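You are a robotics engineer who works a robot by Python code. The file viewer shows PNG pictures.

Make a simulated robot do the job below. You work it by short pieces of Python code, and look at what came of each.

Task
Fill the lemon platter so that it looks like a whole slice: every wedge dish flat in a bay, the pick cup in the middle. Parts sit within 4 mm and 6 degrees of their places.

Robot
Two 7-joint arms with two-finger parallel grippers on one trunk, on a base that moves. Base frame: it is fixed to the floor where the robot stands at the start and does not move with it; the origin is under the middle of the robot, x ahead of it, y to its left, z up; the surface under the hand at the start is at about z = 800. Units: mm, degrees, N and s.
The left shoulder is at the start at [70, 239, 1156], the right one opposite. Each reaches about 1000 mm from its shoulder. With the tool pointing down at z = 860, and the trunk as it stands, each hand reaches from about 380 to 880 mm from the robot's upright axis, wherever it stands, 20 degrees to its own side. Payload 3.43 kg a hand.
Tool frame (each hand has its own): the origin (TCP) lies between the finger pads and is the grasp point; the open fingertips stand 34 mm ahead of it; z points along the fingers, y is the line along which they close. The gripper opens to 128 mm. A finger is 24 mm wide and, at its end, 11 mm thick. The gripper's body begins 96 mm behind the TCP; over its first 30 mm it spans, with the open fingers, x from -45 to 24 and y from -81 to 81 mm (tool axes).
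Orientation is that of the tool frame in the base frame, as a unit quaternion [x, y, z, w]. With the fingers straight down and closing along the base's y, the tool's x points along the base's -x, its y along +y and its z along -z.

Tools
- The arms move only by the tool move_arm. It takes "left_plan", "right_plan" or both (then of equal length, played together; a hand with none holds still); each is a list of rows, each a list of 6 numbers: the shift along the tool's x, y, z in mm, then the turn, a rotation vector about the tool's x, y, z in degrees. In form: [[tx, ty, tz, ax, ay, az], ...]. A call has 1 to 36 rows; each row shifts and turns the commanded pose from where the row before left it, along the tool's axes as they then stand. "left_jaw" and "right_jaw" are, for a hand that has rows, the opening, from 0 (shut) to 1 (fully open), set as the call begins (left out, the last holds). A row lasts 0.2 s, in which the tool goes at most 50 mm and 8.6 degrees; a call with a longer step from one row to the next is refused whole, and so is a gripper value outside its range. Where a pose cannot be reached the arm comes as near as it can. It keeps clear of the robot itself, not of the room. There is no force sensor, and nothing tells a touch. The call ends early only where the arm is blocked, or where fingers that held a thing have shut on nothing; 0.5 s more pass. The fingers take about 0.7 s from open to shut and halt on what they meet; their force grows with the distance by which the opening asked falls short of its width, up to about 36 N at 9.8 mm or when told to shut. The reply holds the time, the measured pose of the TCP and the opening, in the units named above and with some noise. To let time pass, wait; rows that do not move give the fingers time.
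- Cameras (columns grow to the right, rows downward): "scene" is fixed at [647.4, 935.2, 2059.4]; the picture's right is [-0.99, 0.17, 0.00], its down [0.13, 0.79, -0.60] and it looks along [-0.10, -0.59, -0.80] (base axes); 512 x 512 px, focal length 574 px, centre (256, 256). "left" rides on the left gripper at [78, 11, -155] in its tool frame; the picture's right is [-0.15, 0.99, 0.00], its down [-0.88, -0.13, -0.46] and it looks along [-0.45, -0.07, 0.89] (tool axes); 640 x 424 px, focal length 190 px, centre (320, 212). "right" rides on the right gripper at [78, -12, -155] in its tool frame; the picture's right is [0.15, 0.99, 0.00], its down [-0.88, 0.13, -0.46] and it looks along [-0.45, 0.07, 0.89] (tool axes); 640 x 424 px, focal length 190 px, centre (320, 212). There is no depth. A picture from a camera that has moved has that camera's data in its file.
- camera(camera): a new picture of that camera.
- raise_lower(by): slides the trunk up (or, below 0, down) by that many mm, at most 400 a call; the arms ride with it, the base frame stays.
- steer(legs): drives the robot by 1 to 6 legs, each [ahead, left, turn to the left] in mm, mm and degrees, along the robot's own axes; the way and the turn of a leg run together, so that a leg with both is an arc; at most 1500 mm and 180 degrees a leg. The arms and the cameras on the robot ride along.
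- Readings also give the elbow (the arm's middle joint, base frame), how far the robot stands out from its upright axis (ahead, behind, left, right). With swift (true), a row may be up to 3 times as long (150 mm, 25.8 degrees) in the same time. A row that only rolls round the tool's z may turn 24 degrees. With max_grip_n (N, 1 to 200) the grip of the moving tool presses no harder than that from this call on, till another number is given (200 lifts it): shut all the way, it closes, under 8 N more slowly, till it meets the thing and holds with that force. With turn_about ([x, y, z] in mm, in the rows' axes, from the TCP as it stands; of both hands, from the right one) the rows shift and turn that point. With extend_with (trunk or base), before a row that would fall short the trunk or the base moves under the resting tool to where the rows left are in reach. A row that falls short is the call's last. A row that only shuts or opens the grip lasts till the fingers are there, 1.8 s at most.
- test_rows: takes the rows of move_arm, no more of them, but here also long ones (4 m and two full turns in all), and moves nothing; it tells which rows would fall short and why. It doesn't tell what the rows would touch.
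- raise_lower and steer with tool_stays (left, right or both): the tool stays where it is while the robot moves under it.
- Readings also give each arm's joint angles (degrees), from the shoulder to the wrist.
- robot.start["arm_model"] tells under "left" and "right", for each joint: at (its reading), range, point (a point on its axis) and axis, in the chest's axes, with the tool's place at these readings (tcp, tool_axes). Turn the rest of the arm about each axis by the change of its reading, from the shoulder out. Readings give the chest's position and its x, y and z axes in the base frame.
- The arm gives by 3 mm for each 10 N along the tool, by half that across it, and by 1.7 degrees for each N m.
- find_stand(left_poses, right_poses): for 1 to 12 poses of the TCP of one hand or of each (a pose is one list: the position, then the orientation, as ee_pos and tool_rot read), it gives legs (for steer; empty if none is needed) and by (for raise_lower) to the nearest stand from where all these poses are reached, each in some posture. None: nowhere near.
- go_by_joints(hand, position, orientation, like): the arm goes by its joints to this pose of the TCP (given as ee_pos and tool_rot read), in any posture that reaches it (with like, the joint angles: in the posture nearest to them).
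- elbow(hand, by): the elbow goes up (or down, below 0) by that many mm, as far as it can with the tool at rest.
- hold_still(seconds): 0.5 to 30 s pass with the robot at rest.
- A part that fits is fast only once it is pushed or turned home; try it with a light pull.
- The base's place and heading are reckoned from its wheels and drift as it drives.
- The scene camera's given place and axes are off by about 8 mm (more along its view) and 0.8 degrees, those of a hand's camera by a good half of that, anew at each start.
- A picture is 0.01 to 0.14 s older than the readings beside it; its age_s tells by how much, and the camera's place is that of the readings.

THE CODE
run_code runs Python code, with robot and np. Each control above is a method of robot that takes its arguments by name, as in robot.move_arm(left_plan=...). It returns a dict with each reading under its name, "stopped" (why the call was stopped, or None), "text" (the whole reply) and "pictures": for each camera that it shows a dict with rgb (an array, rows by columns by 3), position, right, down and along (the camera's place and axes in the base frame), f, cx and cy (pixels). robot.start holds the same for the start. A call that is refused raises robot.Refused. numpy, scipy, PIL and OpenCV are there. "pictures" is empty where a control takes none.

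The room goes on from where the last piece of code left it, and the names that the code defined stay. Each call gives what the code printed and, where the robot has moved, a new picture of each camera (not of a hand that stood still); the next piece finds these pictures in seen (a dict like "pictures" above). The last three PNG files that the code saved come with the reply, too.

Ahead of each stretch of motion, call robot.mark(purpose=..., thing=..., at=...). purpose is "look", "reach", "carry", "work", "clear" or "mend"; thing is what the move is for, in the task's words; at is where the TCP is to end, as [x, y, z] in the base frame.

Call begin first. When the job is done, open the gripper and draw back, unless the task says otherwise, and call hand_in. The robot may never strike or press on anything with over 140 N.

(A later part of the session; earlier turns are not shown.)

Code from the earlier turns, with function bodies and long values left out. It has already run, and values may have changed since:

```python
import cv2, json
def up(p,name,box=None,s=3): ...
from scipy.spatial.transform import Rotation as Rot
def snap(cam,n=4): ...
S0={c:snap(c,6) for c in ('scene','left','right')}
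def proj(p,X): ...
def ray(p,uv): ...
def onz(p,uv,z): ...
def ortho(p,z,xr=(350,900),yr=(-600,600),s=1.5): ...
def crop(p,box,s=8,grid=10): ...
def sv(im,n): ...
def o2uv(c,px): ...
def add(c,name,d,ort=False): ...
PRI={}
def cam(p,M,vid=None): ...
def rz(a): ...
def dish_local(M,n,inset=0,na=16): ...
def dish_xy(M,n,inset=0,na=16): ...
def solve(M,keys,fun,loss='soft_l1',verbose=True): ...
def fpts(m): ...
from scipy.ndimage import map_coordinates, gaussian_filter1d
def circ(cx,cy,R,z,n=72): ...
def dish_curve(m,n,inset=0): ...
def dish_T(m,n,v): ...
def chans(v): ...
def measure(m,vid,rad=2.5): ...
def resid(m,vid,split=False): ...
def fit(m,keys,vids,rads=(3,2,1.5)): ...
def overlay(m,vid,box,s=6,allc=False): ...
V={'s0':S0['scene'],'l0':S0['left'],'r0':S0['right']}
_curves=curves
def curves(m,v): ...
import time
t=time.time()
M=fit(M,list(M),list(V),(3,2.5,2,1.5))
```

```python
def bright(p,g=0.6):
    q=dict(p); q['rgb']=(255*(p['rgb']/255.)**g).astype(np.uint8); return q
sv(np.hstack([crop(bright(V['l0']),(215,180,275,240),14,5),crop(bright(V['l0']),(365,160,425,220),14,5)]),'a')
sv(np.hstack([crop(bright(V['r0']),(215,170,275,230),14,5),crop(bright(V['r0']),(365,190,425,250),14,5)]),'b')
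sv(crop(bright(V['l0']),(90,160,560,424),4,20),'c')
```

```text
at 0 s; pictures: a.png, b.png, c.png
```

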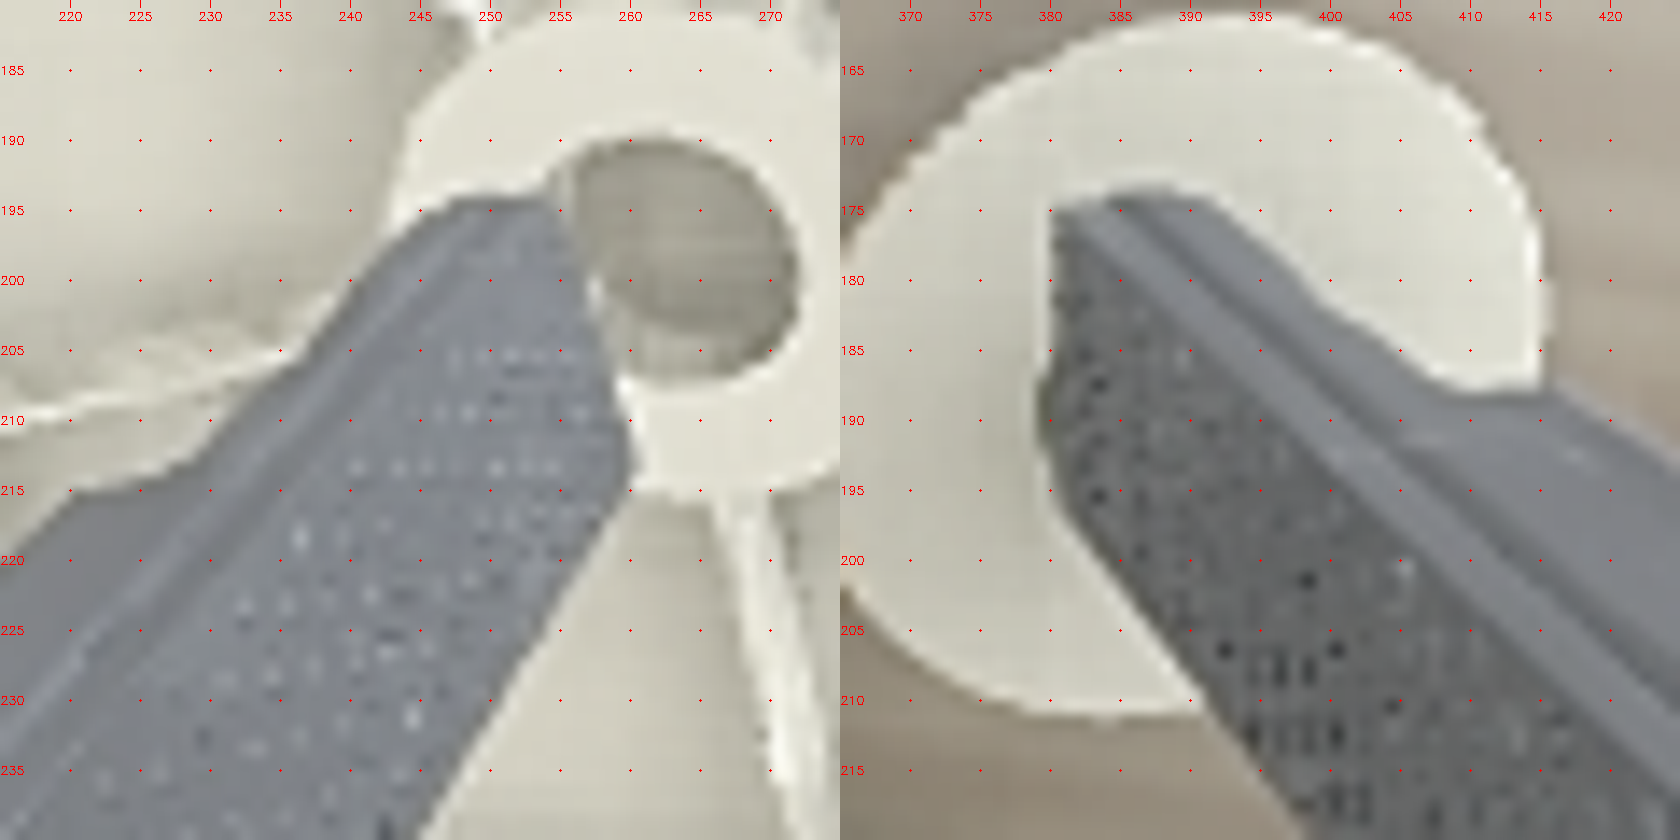

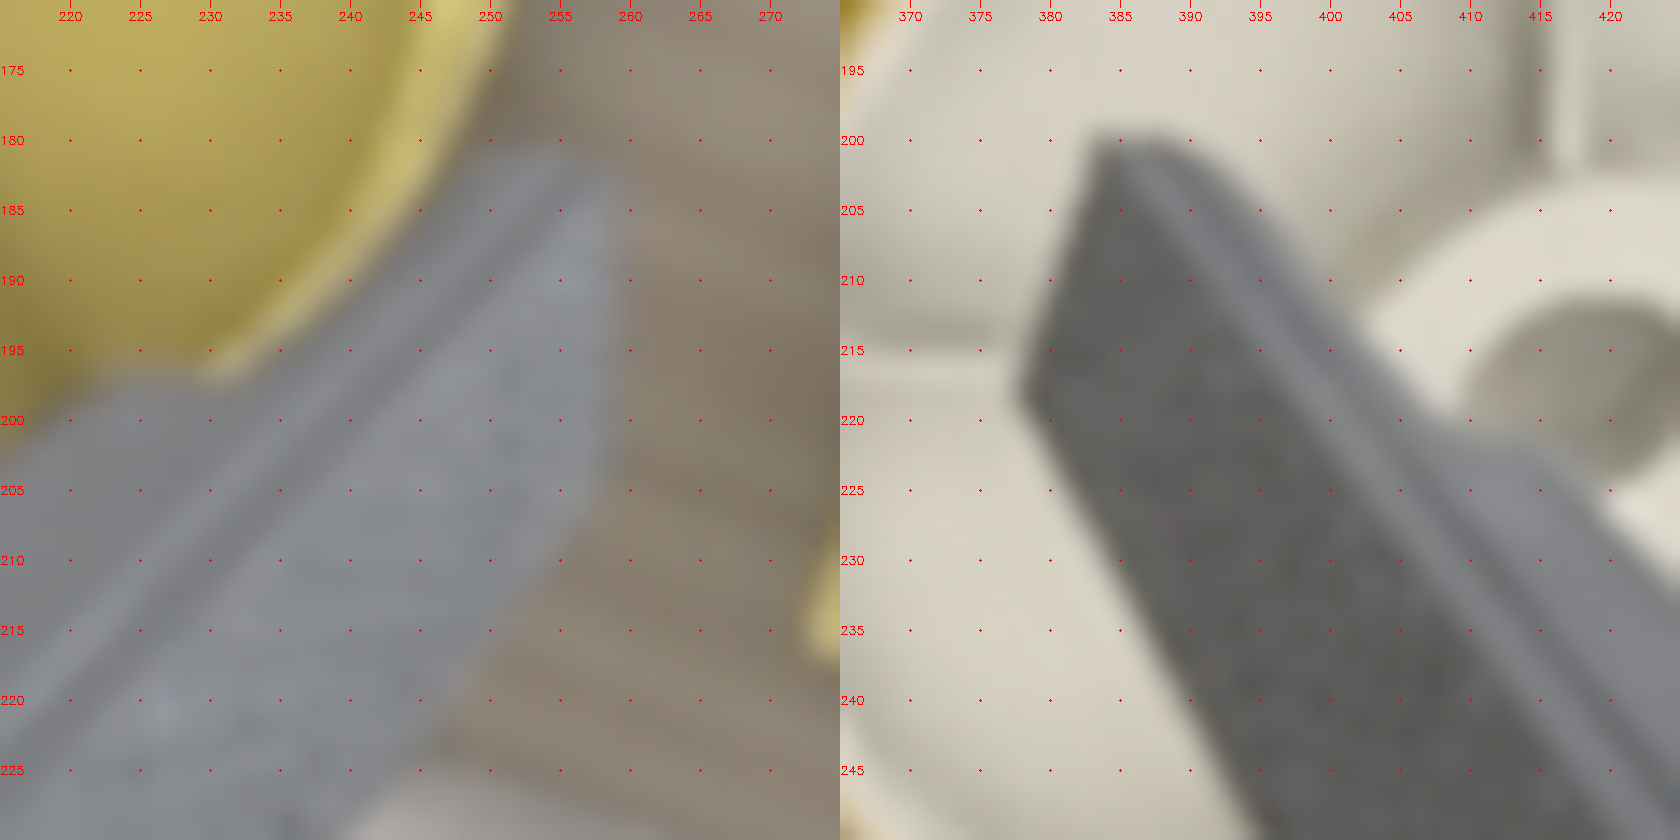

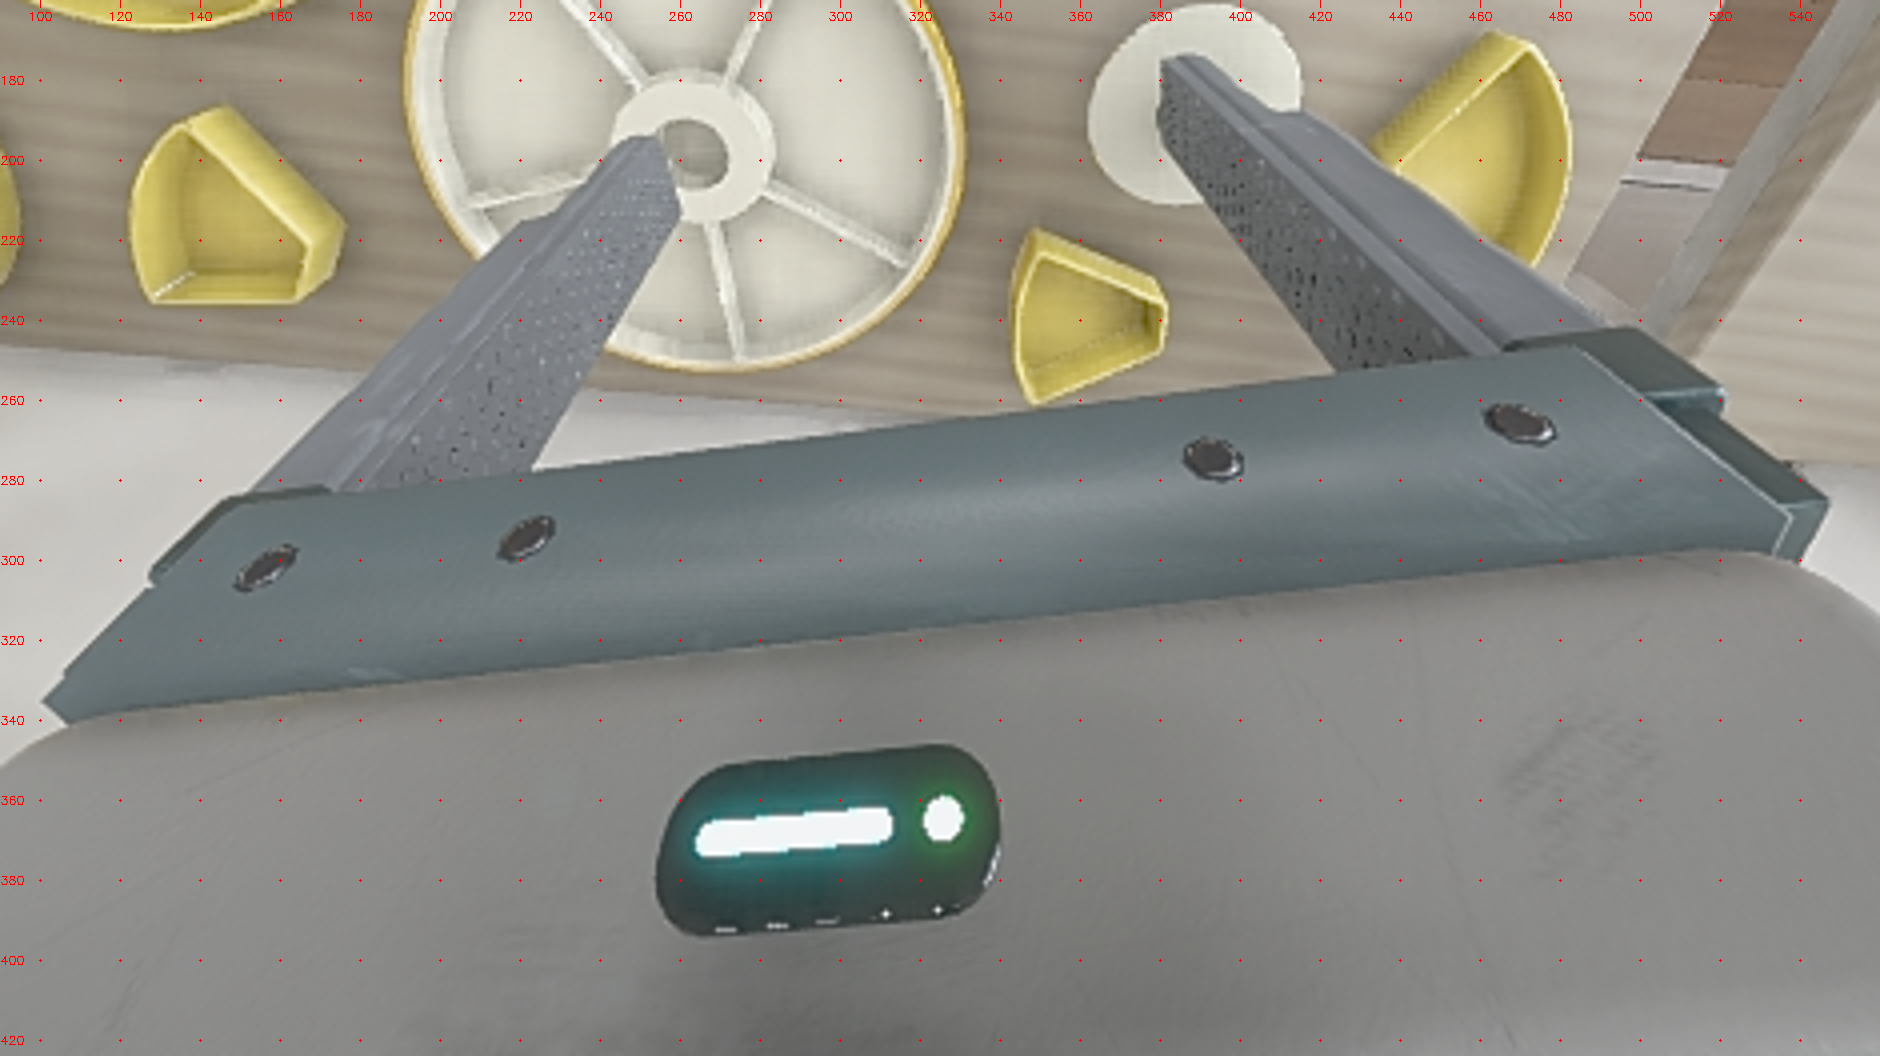

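```python
st=robot.start
def attach(v,r,h):
    v['toolR']=Rot.from_quat(r[h+'_tool_rot']).as_matrix(); v['toolp']=np.array(r[h+'_ee_pos'],float); v['gap']=r[h+'_finger_gap']
attach(V['l0'],st,'left');attach(V['r0'],st,'right')
V['l0']['tips']={(1,-1):(254.8,193.8),(-1,-1):(260.6,213.2),(1,1):(380,175),(-1,1):(379.7,195.3)}
V['r0']['tips']={(1,-1):(259,182),(-1,-1):(259.7,202.5),(1,1):(383,199),(-1,1):(377.3,218)}
def tipres(m,vid):
    v=V[vid];c=cam(v,m)
    return np.concatenate([proj(c,v['toolp']+v['toolR']@[a*12,b*v['gap']/2,34])-uv for (a,b),uv in v['tips'].items()])
Z=dict(M); Z.update({c+str(i):0 for c in S0 for i in range(6)})
for vid in ('l0','r0'): print(tipres(M,vid).round(1),tipres(Z,vid).round(1))
def toolR(psi):
    a=np.radians(psi); y=np.array([np.cos(a),np.sin(a),0]); z=np.array([0,0,-1.]); return np.stack([np.cross(y,z),y,z],1)
def psi_of(R): return np.degrees(np.arctan2(R[1,1],R[0,1]))
def rows_from(p0,R0,poses):
    rows=[]
    for p,R in poses:
        rows.append([*(R0.T@(np.asarray(p)-p0)),*Rot.from_matrix(R0.T@R).as_rotvec(degrees=True)]); p0,R0=np.asarray(p),R
    return [[float(a) for a in r] for r in rows]
BAY=dict(B=0,D=1,C=2,A=3,E=4)
def bayang(m,n):
    i=BAY[n]; a=m['s%d'%i]; b=m['s%d'%((i+1)%5)]+(360 if i==4 else 0); return (a+b)/2
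def gxy(m,n): return np.array([m[n+'x'],m[n+'y']])+rz(m[n+'p'])@[(m['Rd']+m[n+'d'])/2,0]
def pxy(m,n): return np.array([m['Px'],m['Py']])+rz(bayang(m,n))@[(m['Rd']+m[n+'d'])/2,0]
OFF=dict(A=(0,0),B=(-180,180),C=(-180,-180),D=(0,0),E=(0,-360))
for h,ns in (('right','DCE'),('left','AB')):
    poses=[]
    for n in ns:
        print(n,gxy(M,n).round(1),round(M[n+'p']+OFF[n][0],1),pxy(M,n).round(1),round(bayang(M,n)+OFF[n][1],1))
        a,b=M[n+'p']+OFF[n][0],bayang(M,n)+OFF[n][1]
        poses+=[([*gxy(M,n),z],toolR(a)) for z in (940,860,975)]+[([*pxy(M,n),z],toolR(b)) for z in (975,868,940)]
    r=robot.test_rows(**{h+'_plan':rows_from(np.array(st[h+'_ee_pos']),toolR(90),poses)}); print(r['text'])
```

```text
[ 0.8 -1.9  1.6 -1.  -1.1 -1.3 -0.5  0.4] [4.  0.4 4.5 1.  1.4 1.7 1.8 3.1]
[ 1.9 -1.8  1.  -0.9 -0.6 -1.5 -1.2 -0.9] [ 2.  -5.5  1.1 -4.6 -1.1 -5.5 -1.6 -4.8]
D [ 518.  -460.8] 66.3 [562.4 110.5] 95.8
C [ 582.4 -277.8] 50.5 [477.7  28.8] -7.6
E [ 411.7 -229.5] -8.8 [639.6 -49.5] -44.2
right hand would fall short: row 4, 5, 6 (row 4: the arm would meet the other arm; short by 40.0 mm and 2.0 degrees; another posture of the arm reaches the last pose; with extend_with the robot looks for a place from which the rows are in reach)
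A [658.8 470.2] 100.0 [523.4 -65.8] 239.4
B [729.  237.4] 83.4 [659.6  53.7] 203.1
every row is in reach
at 0 s; pictures: scene
```

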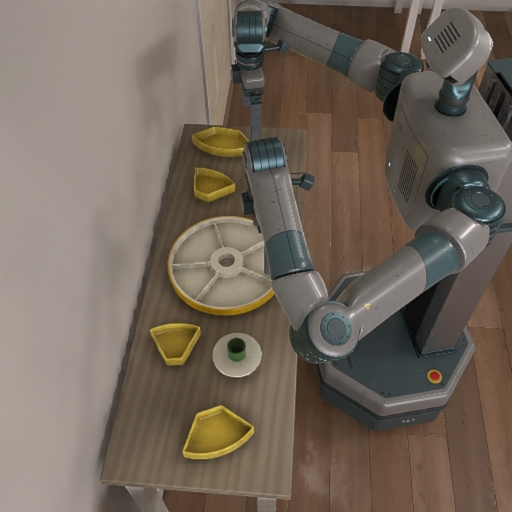

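```python
PRI['tipy']=(0,1.0); PRI['tipz']=(34,1.5); M['tipy']=0; M['tipz']=34
def tipres(m,vid):
    v=V[vid];c=cam(v,m)
    return np.concatenate([proj(c,v['toolp']+v['toolR']@[a*12,b*(v['gap']/2+m['tipy']),m['tipz']])-uv for (a,b),uv in v['tips'].items()])
def fit(m,keys,vids,rads=(3,2,1.5),tips=True):
    tv=[k for k in V if 'tips' in V[k]] if tips else []
    for j,rad in enumerate(rads):
        for vid in vids: measure(m,vid,rad)
        m=solve(m,keys,lambda q:np.concatenate([resid(q,vid) for vid in vids]+[tipres(q,k)/0.6 for k in tv]),'cauchy',verbose=j==len(rads)-1)
    return m
M=fit(M,list(M),list(V),(1.5,))
from math import comb
CMD={h:(np.array(st[h+'_ee_pos'],float),90.) for h in ('left','right')}
LOG=[]
def bez(cp,t):
    cp=np.array(cp,float);n=len(cp)-1
    return sum(comb(n,i)*(t**i*(1-t)**(n-i))[:,None]*cp[i] for i in range(n+1))
def path(h,cps,psi,n=None,vmax=44,turn=(0,1)):
    p0,a0=CMD[h]; t=np.linspace(0,1,600); P=bez([p0]+list(cps),t)
    L=np.r_[0,np.cumsum(np.linalg.norm(np.diff(P,axis=0),axis=1))]
    u=np.clip(((L/L[-1] if L[-1]>1e-6 else t)-turn[0])/(turn[1]-turn[0]),0,1); A=a0+(psi-a0)*u
    c=np.r_[0,np.cumsum(np.maximum(np.diff(L)/vmax,np.abs(np.diff(A))/8.0)+1e-9)]
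    if n is None: n=int(np.ceil(c[-1]+1.0))
    w=np.minimum(1,np.minimum(np.arange(1,n+1),np.arange(n,0,-1))*0.5); s=np.cumsum(w)/w.sum()*c[-1]
    return [(np.array([np.interp(x,c,P[:,k]) for k in range(3)]),float(np.interp(x,c,A))) for x in s]
def mkrows(h,pl): return rows_from(CMD[h][0],toolR(CMD[h][1]),[(p,toolR(a)) for p,a in pl])
def go(left=None,right=None,**kw):
    global last
    args={h+'_plan':mkrows(h,pl) for h,pl in (('left',left),('right',right)) if pl}
    r=robot.move_arm(**args,**kw); last=r; LOG.append(r)
    print('stopped:',r['stopped'],'clock',r['clock'],'chest',r['chest position'])
    for h,pl in (('left',left),('right',right)):
        if pl:
            CMD[h]=pl[-1]; R=Rot.from_quat(r[h+'_tool_rot']).as_matrix()
            print(h,'cmd',CMD[h][0].round(1),round(CMD[h][1],2),'read',r[h+'_ee_pos'],round(psi_of(R),2),'tilt',np.degrees(R[:2,2]).round(2),'gap',r[h+'_finger_gap'],'joints',r[h+'_joint angles'])
    if r['stopped']: print(r['text'])
    return r
gA=np.array([*gxy(M,'A'),915]); gD=np.array([*gxy(M,'D'),915])
pl=path('left',[gA+[0,0,110],gA],M['Ap']); pr=path('right',[gD+[0,0,110],gD],M['Dp'],n=len(pl))
print(len(pl),robot.test_rows(left_plan=mkrows('left',pl),right_plan=mkrows('right',pr))['text'])
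robot.mark(purpose='reach',thing='wedge dish',at=[float(a) for a in gD])
r=go(left=pl,right=pr)
print(r['text'],list(r['pictures']))
```

```text
cost 167.9991205527115 1593 zt=805.79±1.89; H=28.85±0.45; Rd=144.13±1.24; g=2.92±0.82; Ax=674.83±1.19; Ay=377.02±1.58; Ap=100.03±0.25; Aa=35.63±0.21; Ad=46.43±1.39; Bx=739.30±1.26; By=332.39±1.47; Bp=263.36±0.33; Ba=26.37±0.23; Bd=46.49±1.36; Cx=641.75±1.28; Cy=-204.50±1.17; Cp=230.47±0.27; Ca=30.93±0.20; Cd=45.93±1.33; Dx=478.58±1.45; Dy=-547.52±1.53; Dp=66.25±0.23; Da=46.25±0.23; Dd=45.17±1.37; Ex=317.10±1.61; Ey=-214.96±0.66; Ep=-8.79±0.20; Ea=40.15±0.19; Ed=44.72±1.32; scene0=4.09±3.13; scene1=-4.33±2.82; scene2=-2.29±3.40; scene3=0.45±0.10; scene4=-0.15±0.12; scene5=0.12±0.12; left0=2.31±0.41; left1=3.14±0.77; left2=1.30±1.94; left3=0.49±0.09; left4=0.19±0.06; left5=0.25±0.09; right0=0.27±0.45; right1=-4.75±0.80; right2=0.80±2.03; right3=0.19±0.11; right4=-0.04±0.06; right5=-0.12±0.10; Px=570.90±0.84; Py=16.53±0.35; Ro=157.87±0.37; Rm=152.91±0.36; Ri=147.37±0.37; Hp=27.57±0.41; Hf=8.63±0.65; Rh=45.20±0.39; Hh=25.08±0.76; Rc=21.06±0.44; Hs=25.51±0.82; ts=4.80±0.70; s0=-3.93±0.25; s1=50.02±0.23; s2=141.43±0.21; s3=203.35±0.21; s4=275.46±0.21; Kx=585.16±1.02; Ky=301.14±0.82; Kr=21.34±0.53; Kz=36.93±0.87; Kh=38.66±2.65; Sx=584.90±1.01; Sy=300.96±0.68; Sr=58.15±0.41; Sz=33.49±0.73; scenebiasy=0.13±0.09; scenebiasb=0.06±0.11; scenebiasl=0.01±0.11; leftbiasy=0.01±0.11; leftbiasb=-0.16±0.13; leftbiasl=-0.10±0.13; rightbiasy=0.05±0.10; rightbiasb=0.37±0.12; rightbiasl=0.14±0.12; Hb=7.52±0.86; tipy=1.09±0.65; tipz=33.83±1.36
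11 every row is in reach
stopped: None clock 3.6 chest [4.3, -0.9, 1156.8]
left cmd [658.2 470.8 915. ] 100.03 read [659.0, 470.9, 915.7] 99.98 tilt [-0.24  0.09] gap 128.1 joints [86.7, 56.4, -85.1, 80.6, -92.2, 91.8, -145.9]
right cmd [ 516.7 -460.9  915. ] 66.25 read [516.2, -460.6, 916.1] 66.35 tilt [ 0.11 -0.02] gap 128.1 joints [83.6, 73.1, -82.5, 110.7, -91.4, 91.7, -118.8]
clock: 3.6
left_ee_pos: [659.0, 470.9, 915.7]
left_tool_rot: [-0.087, 0.996, 0.001, -0.002]
left_finger_gap: 128.1
left_joint angles: [86.7, 56.4, -85.1, 80.6, -92.2, 91.8, -145.9]
left_elbow: [336.6, 577.4, 1146.7]
right_ee_pos: [516.2, -460.6, 916.1]
right_tool_rot: [0.205, 0.979, 0.0, 0.001]
right_finger_gap: 128.1
right_joint angles: [83.6, 73.1, -82.5, 110.7, -91.4, 91.7, -118.8]
right_elbow: [225.5, -637.9, 1142.9]
left joints allow a turn about the tool's z of: [20.0, -310.0]
right joints allow a turn about the tool's z of: [290.0, -50.0]
trunk travel left (down, up): [-636.0, 304.0]
robot x, y, heading: [1.0, -0.8, 0.0]
stands out: [710.0, 299.0, 649.0, 715.0]
chest position: [4.3, -0.9, 1156.8]
chest axes: [[1.0, 0.0, -0.0036], [0.0, 1.0, 0.0001], [0.0036, -0.0001, 1.0]] []
at 4 s; pictures: scene, right, left
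```

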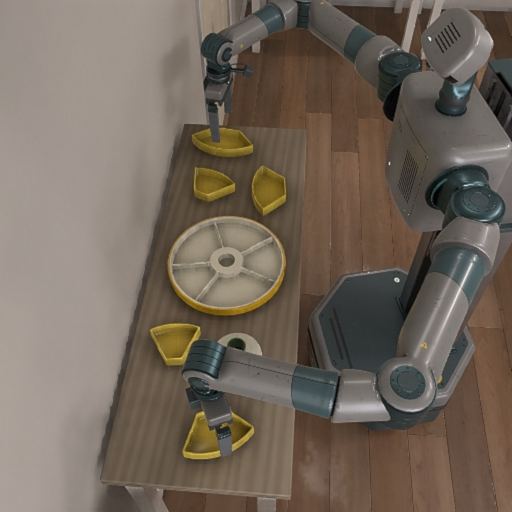

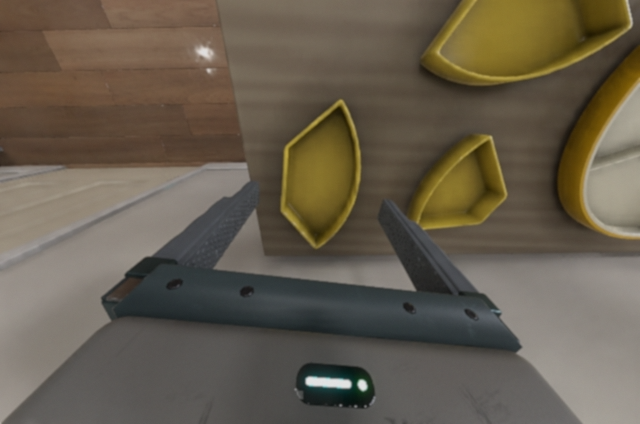

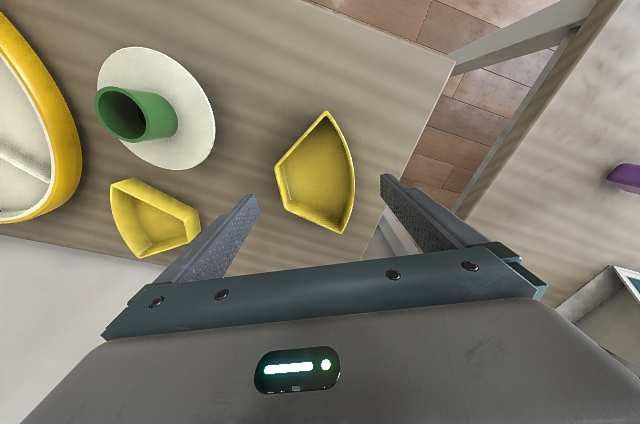

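```python
def newview(vid,c,**kw):
    v=snap(c,5); v.update(kw); V[vid]=v
    if c!='scene':
        attach(v,last,c)
        for i in range(6): M[vid+'_%d'%i]=0.; PRI[vid+'_%d'%i]=(0,0.4 if i<3 else 0.1)
        cam(v,M); print(vid,'mount',(v['toolR'].T@(v['position']-v['toolp'])).round(2),Rot.from_matrix(v['toolR'].T@v['R']).as_rotvec(degrees=True).round(2))
    return v
for vid in ('l0','r0'):
    v=V[vid]; print(vid,'mount',(v['toolR'].T@(v['position']-v['toolp'])).round(2),Rot.from_matrix(v['toolR'].T@v['R']).as_rotvec(degrees=True).round(2))
    for i in range(6): M[vid+'_%d'%i]=0.; PRI[vid+'_%d'%i]=(0,0.4 if i<3 else 0.1)
newview('s1','scene',dishes='BCDE',cup=False,polys=[[(183,338),(230,338),(230,400),(183,400)],[(205,100),(222,100),(222,143),(208,143)]])
newview('l1','left',dishes='AB',skip=('Kt',));newview('r1','right',dishes='CDE',cup=False,skip=('Pib','Psb','Phb'))
V['r0']['skip']=('Pib','Psb','Phb','Kt')
print(seen['left']['position'],V['l1']['position'])
t=time.time();M=fit(M,list(M),list(V),(4,2.5,1.5));print(time.time()-t)
sv(overlay(M,'l1',(0,0,420,280),4,1),'b');sv(overlay(M,'r1',(220,0,640,280),4,1),'c')
def rep(vid): print(vid,' '.join(f'{k}:{len(r)},{r.mean():.2f},{r.std():.2f}' for k,r in resid(M,vid,1).items()))
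for vid in V: rep(vid)
```

```text
l0 mount [  75.88   10.65 -153.  ] [-20.   -23.13  96.48]
r0 mount [  76.4  -12.7 -155.6] [-22.39 -19.23  79.97]
l1 mount [  78.53   11.54 -152.98] [-20.12 -23.36  96.55]
r1 mount [  76.53  -11.21 -154.45] [-22.28 -19.24  80.02]
[ 580.3  468.4 1069. ] [ 580.3  468.4 1069. ]
cost 294.1868448116605 2550 zt=804.47±1.90; H=29.08±0.29; Rd=144.59±0.85; g=3.60±0.53; Ax=676.74±0.94; Ay=375.88±1.00; Ap=99.90±0.15; Aa=35.73±0.13; Ad=46.95±0.89; Bx=741.17±0.99; By=332.01±1.03; Bp=263.36±0.19; Ba=26.74±0.15; Bd=46.57±0.89; Cx=643.52±1.05; Cy=-203.92±0.81; Cp=230.54±0.18; Ca=30.91±0.14; Cd=46.83±0.89; Dx=479.34±1.02; Dy=-548.21±1.07; Dp=66.22±0.12; Da=46.04±0.15; Dd=46.37±0.89; Ex=317.93±1.18; Ey=-213.84±0.56; Ep=-9.15±0.14; Ea=39.94±0.13; Ed=45.78±0.89; scene0=6.57±2.07; scene1=-4.06±2.06; scene2=-0.39±2.13; scene3=0.41±0.06; scene4=-0.30±0.07; scene5=0.33±0.07; left0=2.49±0.43; left1=2.71±0.75; left2=3.25±1.87; left3=0.39±0.09; left4=0.17±0.08; left5=0.22±0.08; right0=-0.05±0.45; right1=-4.58±0.75; right2=2.02±1.87; right3=0.15±0.10; right4=-0.02±0.08; right5=-0.04±0.08; Px=572.24±0.80; Py=16.47±0.39; Ro=156.87±0.25; Rm=151.96±0.26; Ri=147.85±0.25; Hp=28.24±0.26; Hf=8.48±0.51; Rh=44.66±0.33; Hh=25.85±0.61; Rc=21.35±0.37; Hs=26.69±0.53; ts=3.72±0.56; s0=-3.93±0.20; s1=49.74±0.17; s2=141.39±0.17; s3=203.31±0.17; s4=275.43±0.15; Kx=586.85±0.84; Ky=300.35±0.56; Kr=21.91±0.33; Kz=37.74±0.57; Kh=37.07±1.74; Sx=586.71±0.84; Sy=300.48±0.54; Sr=57.87±0.25; Sz=34.17±0.47; scenebiasy=0.13±0.05; scenebiasb=0.34±0.08; scenebiasl=0.05±0.08; leftbiasy=0.12±0.07; leftbiasb=0.12±0.12; leftbiasl=0.01±0.10; rightbiasy=0.12±0.07; rightbiasb=0.45±0.11; rightbiasl=0.17±0.10; Hb=3.55±0.34; tipy=0.49±0.60; tipz=33.36±1.35; l0_0=-0.15±0.33; l0_1=0.29±0.35; l0_2=0.05±0.33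; l0_3=-0.04±0.07; l0_4=0.00±0.07; l0_5=0.07±0.07; r0_0=0.23±0.35; r0_1=0.04±0.36; r0_2=0.74±0.33; r0_3=-0.01±0.07; r0_4=-0.04±0.07; r0_5=-0.06±0.07; l1_0=0.25±0.37; l1_1=-0.21±0.37; l1_2=0.07±0.34; l1_3=0.07±0.08; l1_4=0.03±0.08; l1_5=-0.04±0.07; r1_0=-0.42±0.36; r1_1=0.07±0.37; r1_2=-0.75±0.34; r1_3=-0.01±0.08; r1_4=0.00±0.08; r1_5=0.04±0.07
24.69076919555664
s0 At:36,-0.01,0.15 Ab:23,-0.05,0.08 Bt:23,-0.00,0.10 Bb:36,0.12,0.17 Ct:37,-0.02,0.14 Cb:22,-0.01,0.17 Dt:22,0.04,0.10 Db:18,-0.06,0.12 Pot:24,-0.46,0.08 Pob:24,0.13,0.15 Pm:47,-0.05,0.27 Pit:24,0.05,0.17 Pib:22,0.24,0.18 Pht:18,0.00,0.18 Phb:15,0.18,0.52 Pc:12,0.01,0.14 Pst:41,0.05,0.26 Psb:41,0.11,0.44 Kt:12,-0.03,0.12 Kb:12,-0.27,0.15 St:20,0.08,0.17
l0 At:20,0.12,0.20 Ab:13,-0.02,0.16 Bt:22,-0.03,0.18 Bb:30,0.41,0.45 Ct:37,0.02,0.12 Cb:22,0.09,0.16 Dt:36,-0.08,0.24 Db:23,-0.23,0.30 Et:30,0.03,0.11 Eb:29,0.16,0.28 Pot:46,-0.24,0.12 Pob:17,0.09,0.26 Pm:63,-0.03,0.18 Pit:16,0.09,0.19 Pib:30,-0.03,0.54 Pht:9,-0.08,0.19 Phb:16,-0.11,0.44 Pc:9,0.02,0.12 Pst:45,0.05,0.37 Psb:42,-0.04,0.21 St:11,0.03,0.18
r0 At:11,0.06,0.34 Ab:25,0.21,0.34 Bt:19,0.01,0.45 Bb:5,0.40,0.17 Ct:25,-0.02,0.28 Cb:34,-0.06,0.33 Dt:34,-0.02,0.20 Db:12,0.19,0.13 Et:59,-0.22,0.17 Pot:37,-0.47,0.30 Pob:25,0.36,0.39 Pm:60,-0.25,0.40 Pit:25,0.20,0.26 Pht:10,0.12,0.28 Pc:8,-0.08,0.07 Pst:10,-0.19,0.25 Kb:12,0.01,0.19 St:17,0.18,0.53
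s1 Bt:23,-0.04,0.09 Bb:20,0.04,0.14 Ct:37,-0.09,0.19 Cb:22,0.05,0.15 Dt:25,-0.03,0.18 Db:23,-0.04,0.10 Et:34,0.01,0.16 Eb:25,0.16,0.27 Pot:40,-0.43,0.09 Pob:32,0.17,0.14 Pm:72,-0.06,0.25 Pit:31,0.07,0.15 Pib:30,0.11,0.45 Pht:18,0.00,0.17 Phb:14,0.08,0.41 Pc:12,0.01,0.14 Pst:49,0.01,0.26 Psb:45,0.18,0.38
l1 At:45,-0.01,0.13 Ab:14,-0.00,0.07 Bt:35,-0.09,0.09 Bb:21,-0.12,0.15 Pot:2,0.31,0.05 Pob:20,0.07,0.33 Pm:19,0.10,0.16 Pit:17,-0.24,0.49 Pib:3,0.76,0.43 Pst:4,-0.15,0.09 Psb:3,1.64,0.29 Kb:11,0.11,0.09 St:17,-0.08,0.16
r1 Ct:33,0.06,0.26 Cb:7,0.03,0.25 Dt:45,0.04,0.15 Db:14,0.01,0.10 Et:14,-0.09,0.32 Eb:14,0.18,0.13 Pot:4,-0.12,0.05 Pob:19,0.01,0.34 Pm:20,0.25,0.11 Pit:15,-0.17,0.43 Pst:4,-0.38,0.11
at 4 s; pictures: b.png, c.png
```

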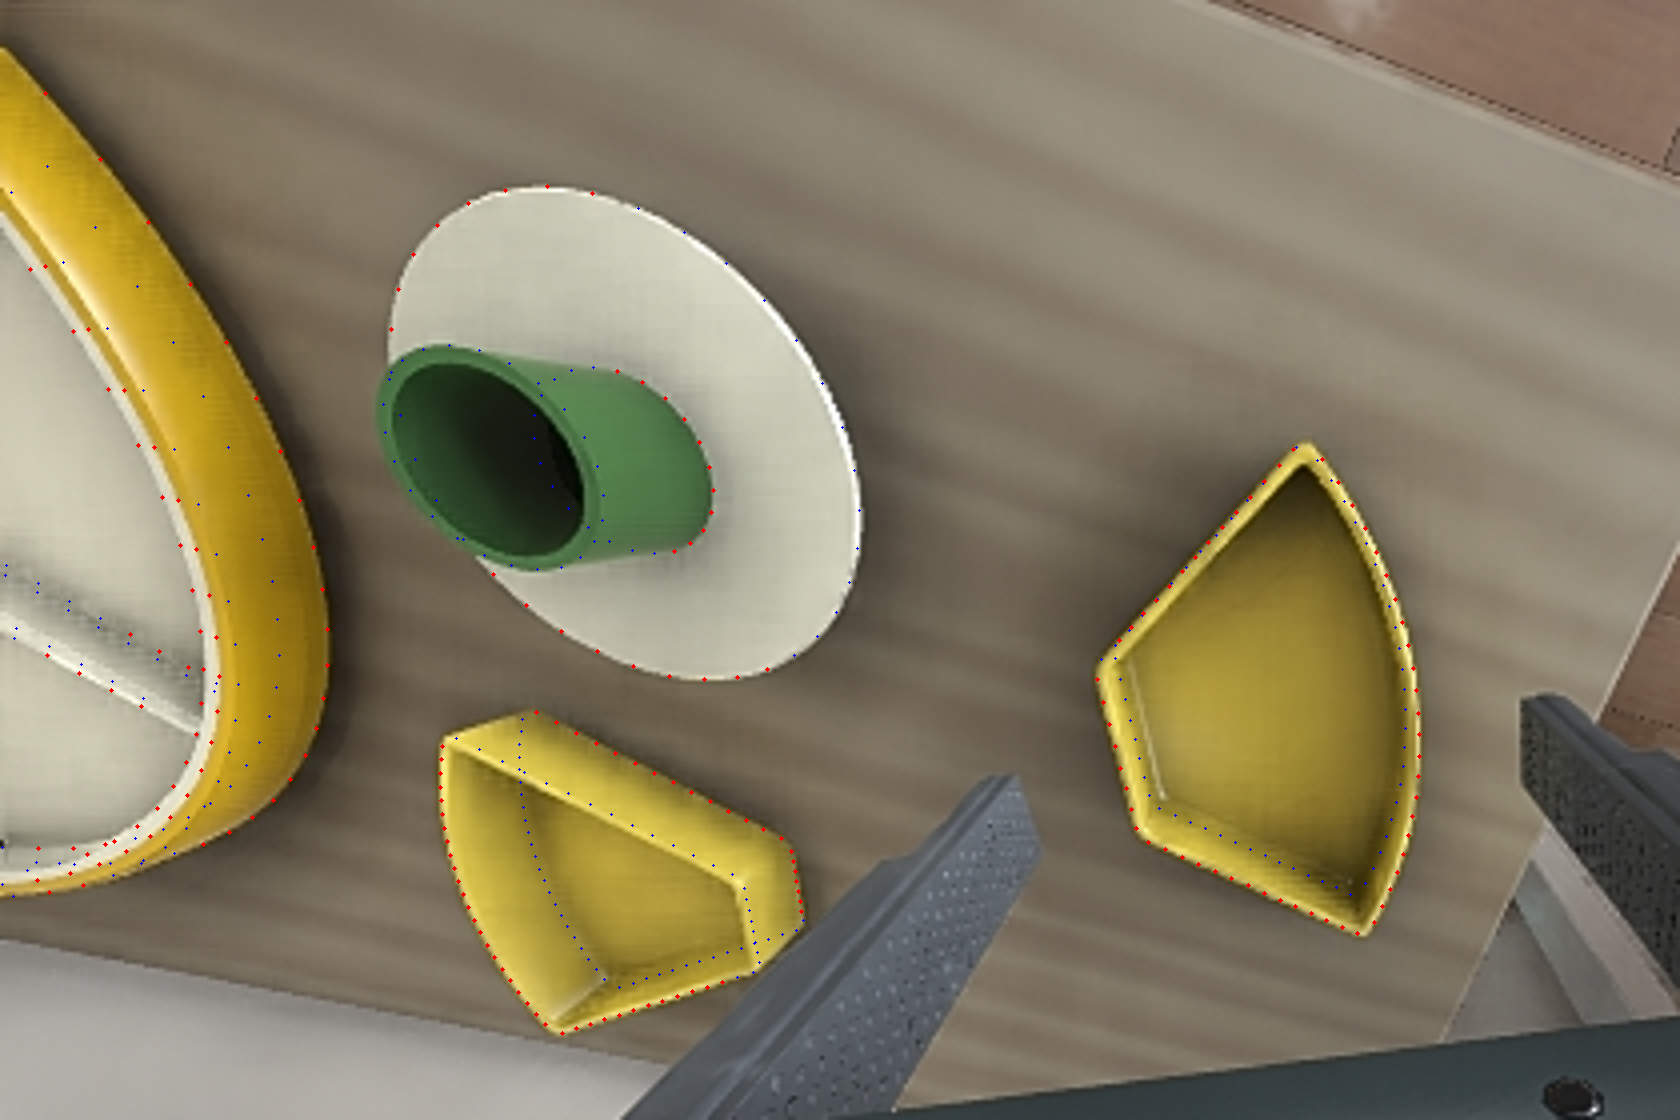

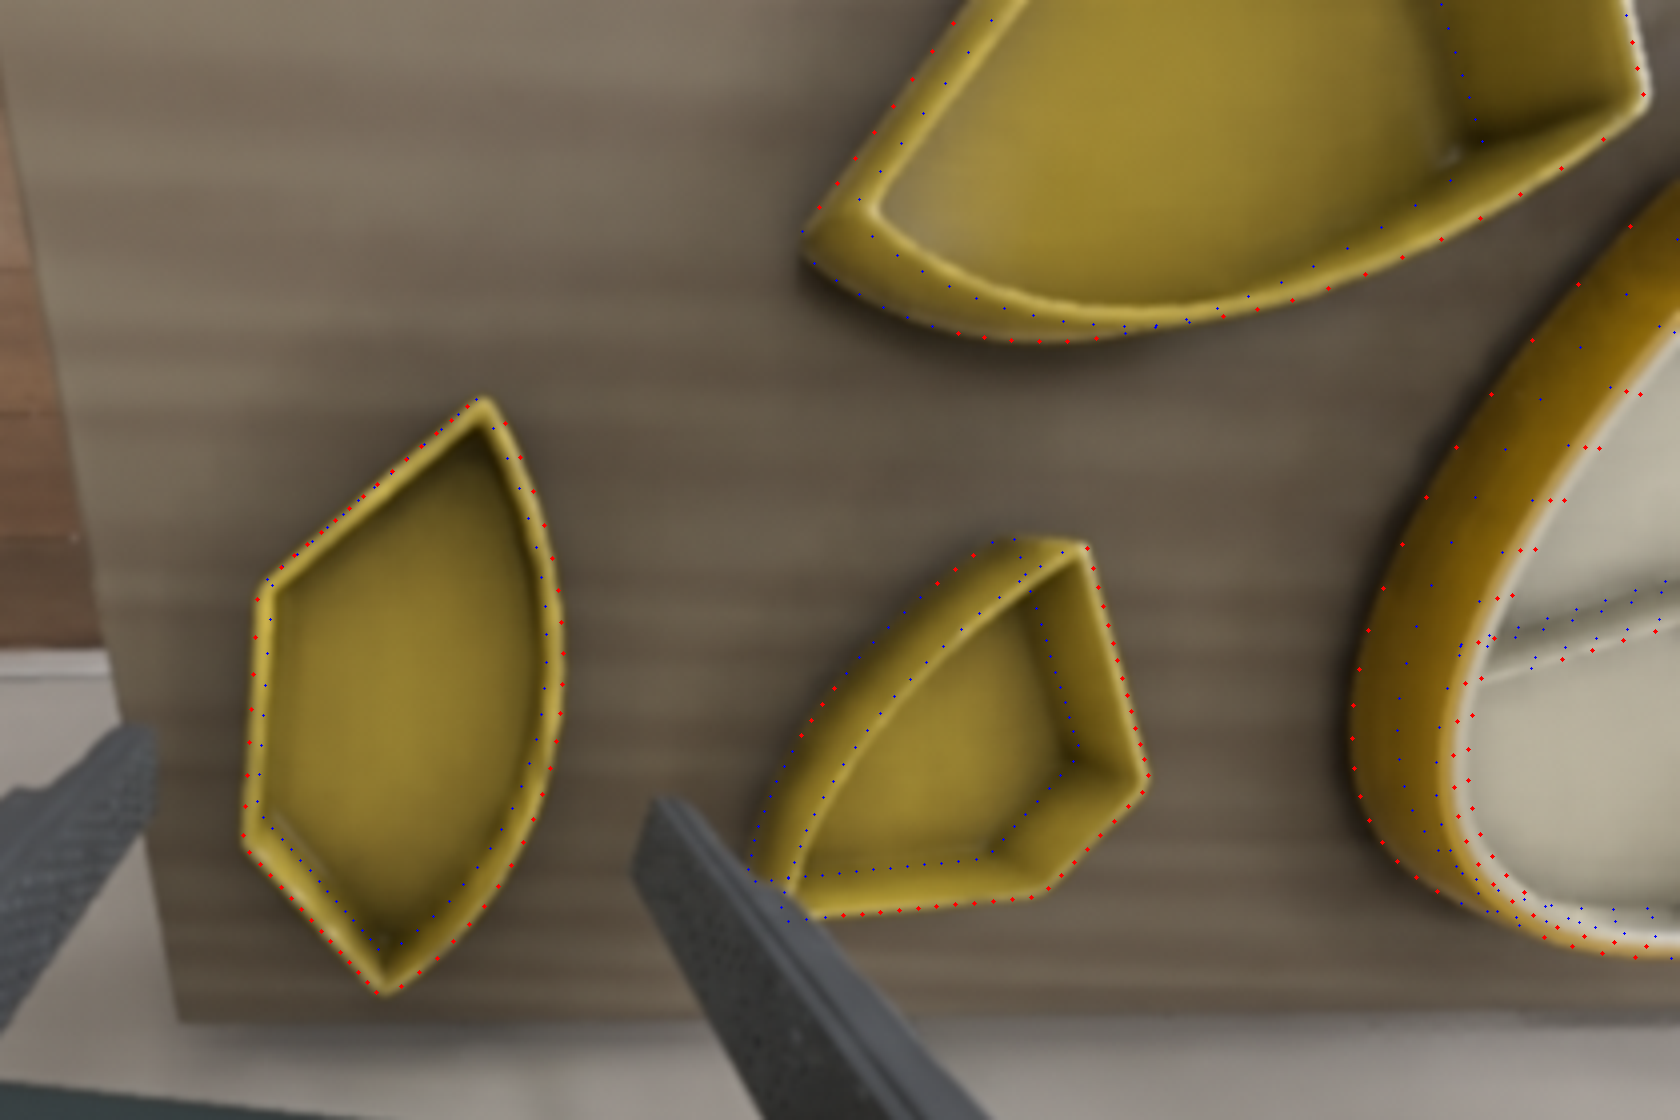

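```python
MNT=dict(left=np.array([78,11,-155.]),right=np.array([78,-12,-155.]))
MR=dict(left=[],right=[])
def attach(v,r,h):
    cam(v,M); v['gap']=r[h+'_finger_gap']
    Rr=Rot.from_quat(r[h+'_tool_rot']).as_matrix(); MR[h].append(Rr.T@v['R'])
    for w in list(V.values()):
        if w['cam']==h and 'R' in w:
            w['toolR']=w['R']@Rot.from_matrix(MR[h]).mean().as_matrix().T; w['toolp']=w['position']-w['toolR']@MNT[h]
for vid,rr in (('l0',st),('r0',st),('l1',last),('r1',last)): attach(V[vid],rr,V[vid]['cam'])
def tp(vid):
    v=V[vid]; print(vid,'tcp',v['toolp'].round(2),'psi',round(psi_of(v['toolR']),2),'tilt',np.degrees(v['toolR'][:2,2]).round(2),'cmd',CMD[v['cam']])
def newview(vid,c,**kw):
    v=snap(c,5); v.update(kw); V[vid]=v
    if c!='scene':
        attach(v,last,c)
        for i in range(6): M[vid+'_%d'%i]=0.; PRI[vid+'_%d'%i]=(0,0.3 if i<3 else 0.06)
        tp(vid)
    return v
for vid in ('l0','r0','l1','r1'): tp(vid)
M=fit(M,list(M),list(V),(1.5,))
def aim(vid,p,psi):
    v=V[vid];h=v['cam']; e=(CMD[h][1]-psi_of(v['toolR'])+180)%360-180
    return np.array(p)+CMD[h][0]-v['toolp'],psi+e
ZG=M['zt']+M['H']-9+34
p,a=aim('r1',[*gxy(M,'D'),ZG],M['Dp']); print(p,a)
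robot.mark(purpose='reach',thing='widest wedge dish',at=[float(x) for x in p])
go(right=path('right',[p+[0,0,25],p],a,vmax=25))
go(right=[CMD['right']],right_jaw=0,max_grip_n=20)
```

```text
l0 tcp [ 498.35  157.11 1082.35] psi 90.17 tilt [-0.11  0.03] cmd (array([658.2352817 , 470.84135125, 915.        ]), 100.02813081780799)
r0 tcp [ 459.47 -250.25 1100.85] psi 90.03 tilt [0.03 0.04] cmd (array([ 516.69771562, -460.87757928,  915.        ]), 66.2548782626183)
l1 tcp [658.68 471.24 913.83] psi 99.93 tilt [-0.13  0.08] cmd (array([658.2352817 , 470.84135125, 915.        ]), 100.02813081780799)
r1 tcp [ 517.74 -460.57  915.51] psi 66.31 tilt [ 0.07 -0.05] cmd (array([ 516.69771562, -460.87757928,  915.        ]), 66.2548782626183)
cost 285.56048589948693 2548 zt=804.39±1.90; H=29.13±0.29; Rd=144.76±0.85; g=3.62±0.53; Ax=677.92±0.94; Ay=375.69±1.00; Ap=99.92±0.15; Aa=35.72±0.13; Ad=47.05±0.89; Bx=742.44±0.99; By=331.96±1.03; Bp=263.37±0.19; Ba=26.74±0.15; Bd=46.65±0.89; Cx=644.90±1.04; Cy=-204.40±0.81; Cp=230.56±0.18; Ca=30.93±0.14; Cd=46.83±0.89; Dx=480.67±1.01; Dy=-549.16±1.07; Dp=66.23±0.12; Da=46.06±0.15; Dd=46.41±0.89; Ex=318.97±1.17; Ey=-214.43±0.55; Ep=-9.12±0.14; Ea=39.95±0.13; Ed=45.85±0.89; scene0=5.95±2.07; scene1=-3.80±2.05; scene2=-1.14±2.13; scene3=0.43±0.06; scene4=-0.33±0.07; scene5=0.32±0.07; left0=2.50±0.43; left1=3.63±0.75; left2=3.72±1.86; left3=0.39±0.09; left4=0.17±0.08; left5=0.20±0.08; right0=-0.66±0.45; right1=-3.17±0.75; right2=2.20±1.86; right3=0.14±0.10; right4=-0.03±0.08; right5=-0.05±0.08; Px=573.46±0.79; Py=16.11±0.39; Ro=157.00±0.25; Rm=152.08±0.26; Ri=147.94±0.25; Hp=28.31±0.26; Hf=8.32±0.50; Rh=44.71±0.33; Hh=25.94±0.61; Rc=21.34±0.37; Hs=26.82±0.53; ts=3.75±0.56; s0=-3.93±0.20; s1=49.78±0.17; s2=141.37±0.17; s3=203.31±0.17; s4=275.45±0.15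; Kx=588.00±0.84; Ky=300.22±0.56; Kr=21.93±0.33; Kz=37.85±0.57; Kh=37.04±1.74; Sx=587.86±0.83; Sy=300.33±0.54; Sr=57.92±0.25; Sz=34.21±0.47; scenebiasy=0.12±0.05; scenebiasb=0.34±0.08; scenebiasl=0.03±0.08; leftbiasy=0.11±0.07; leftbiasb=0.11±0.12; leftbiasl=-0.00±0.10; rightbiasy=0.12±0.07; rightbiasb=0.45±0.11; rightbiasl=0.17±0.10; Hb=3.61±0.34; tipy=0.88±0.60; tipz=33.54±1.35; l0_0=-0.17±0.33; l0_1=0.35±0.35; l0_2=-0.08±0.33; l0_3=-0.05±0.07; l0_4=-0.00±0.07; l0_5=0.07±0.07; r0_0=0.16±0.35; r0_1=-0.06±0.36; r0_2=0.66±0.33; r0_3=0.02±0.07; r0_4=-0.04±0.07; r0_5=-0.06±0.07; l1_0=0.24±0.37; l1_1=-0.18±0.37; l1_2=0.09±0.34; l1_3=0.07±0.08; l1_4=0.02±0.08; l1_5=-0.05±0.07; r1_0=-0.28±0.36; r1_1=0.03±0.37; r1_2=-0.58±0.34; r1_3=-0.00±0.08; r1_4=0.01±0.08; r1_5=0.04±0.07
[ 518.14707054 -461.99007157  858.00574967] 66.17460092512827
stopped: None clock 4.9 chest [4.4, -0.9, 1156.7]
right cmd [ 518.1 -462.   858. ] 66.17 read [518.2, -461.0, 859.4] 66.35 tilt [0. 0.] gap 128.1 joints [80.2, 72.6, -87.2, 109.7, -95.1, 84.6, -119.0]
stopped: None clock 6.4 chest [4.3, -0.9, 1156.7]
right cmd [ 518.1 -462.   858. ] 66.17 read [518.0, -460.9, 859.4] 66.23 tilt [-0.22  0.05] gap 97.7 joints [80.2, 72.5, -87.2, 109.6, -95.0, 84.8, -119.0]
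at 6 s; pictures: scene, right
```

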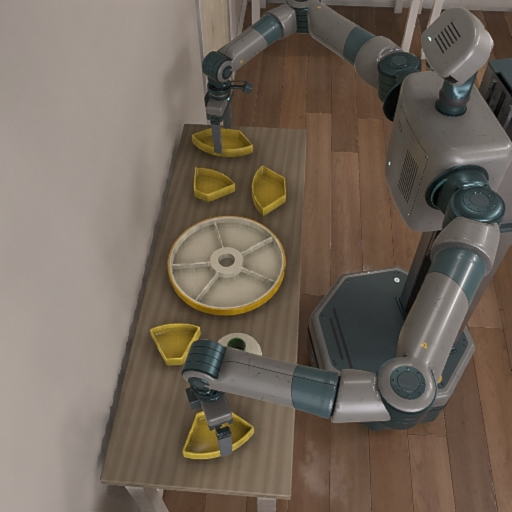

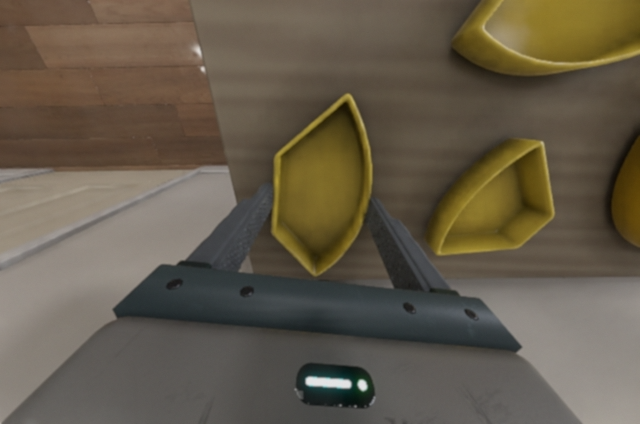

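```python
HOLD={}
def sethold(n,vid):
    v=V[vid]; R,p=dish_T(M,n,{}); HOLD[n]=(v['toolR'].T@R,v['toolR'].T@(p-v['toolp']))
    for i in range(6): M[n+'h%d'%i]=0.; PRI[n+'h%d'%i]=(0,[3,3,1.5,1,2,3][i])
def hk(n): return [n+'h%d'%i for i in range(6)]
def vk(vid): return [vid+'_%d'%i for i in range(6)]
v=newview('r2','right',dishes='CDE',cup=False,plat=False,state={'D':'held'})
sethold('D','r2'); M=fit(M,hk('D')+vk('r2'),['r2'],(3,1.5),tips=False); rep('r2')
def tipview(vid,box=(235,150,405,250),s=10):
    v=V[vid]; im=crop(bright(v,.7),box,s,0); c=cam(v,M)
    for b in (1,-1):
        for a in (1,-1):
            for z in (34,25):
                q=(proj(c,v['toolp']+v['toolR']@[a*12,b*(v['gap']/2+M['tipy']),z])-box[:2])*s; cv2.circle(im,tuple(int(x) for x in q),2,(255,0,0),-1)
    return im
sv(tipview('r2'),'a')
```

```text
r2 tcp [ 519.24 -461.02  858.84] psi 66.26 tilt [-0.11  0.04] cmd (array([ 518.14707054, -461.99007157,  858.00574967]), 66.17460092512827)
cost 16.88091917793317 120 Dh0=-0.42±0.25; Dh1=0.52±0.24; Dh2=1.14±0.47; Dh3=0.12±0.66; Dh4=-0.18±0.47; Dh5=-0.08±0.13; r2_0=-0.03±0.22; r2_1=-0.39±0.22; r2_2=-0.59±0.21; r2_3=0.08±0.05; r2_4=0.04±0.04; r2_5=-0.07±0.05
r2 Ct:35,-0.00,0.32 Cb:5,-0.15,0.12 Dt:54,0.02,0.23 Et:3,-0.15,0.00 Eb:11,-0.06,0.24
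at 6 s; pictures: a.png
```

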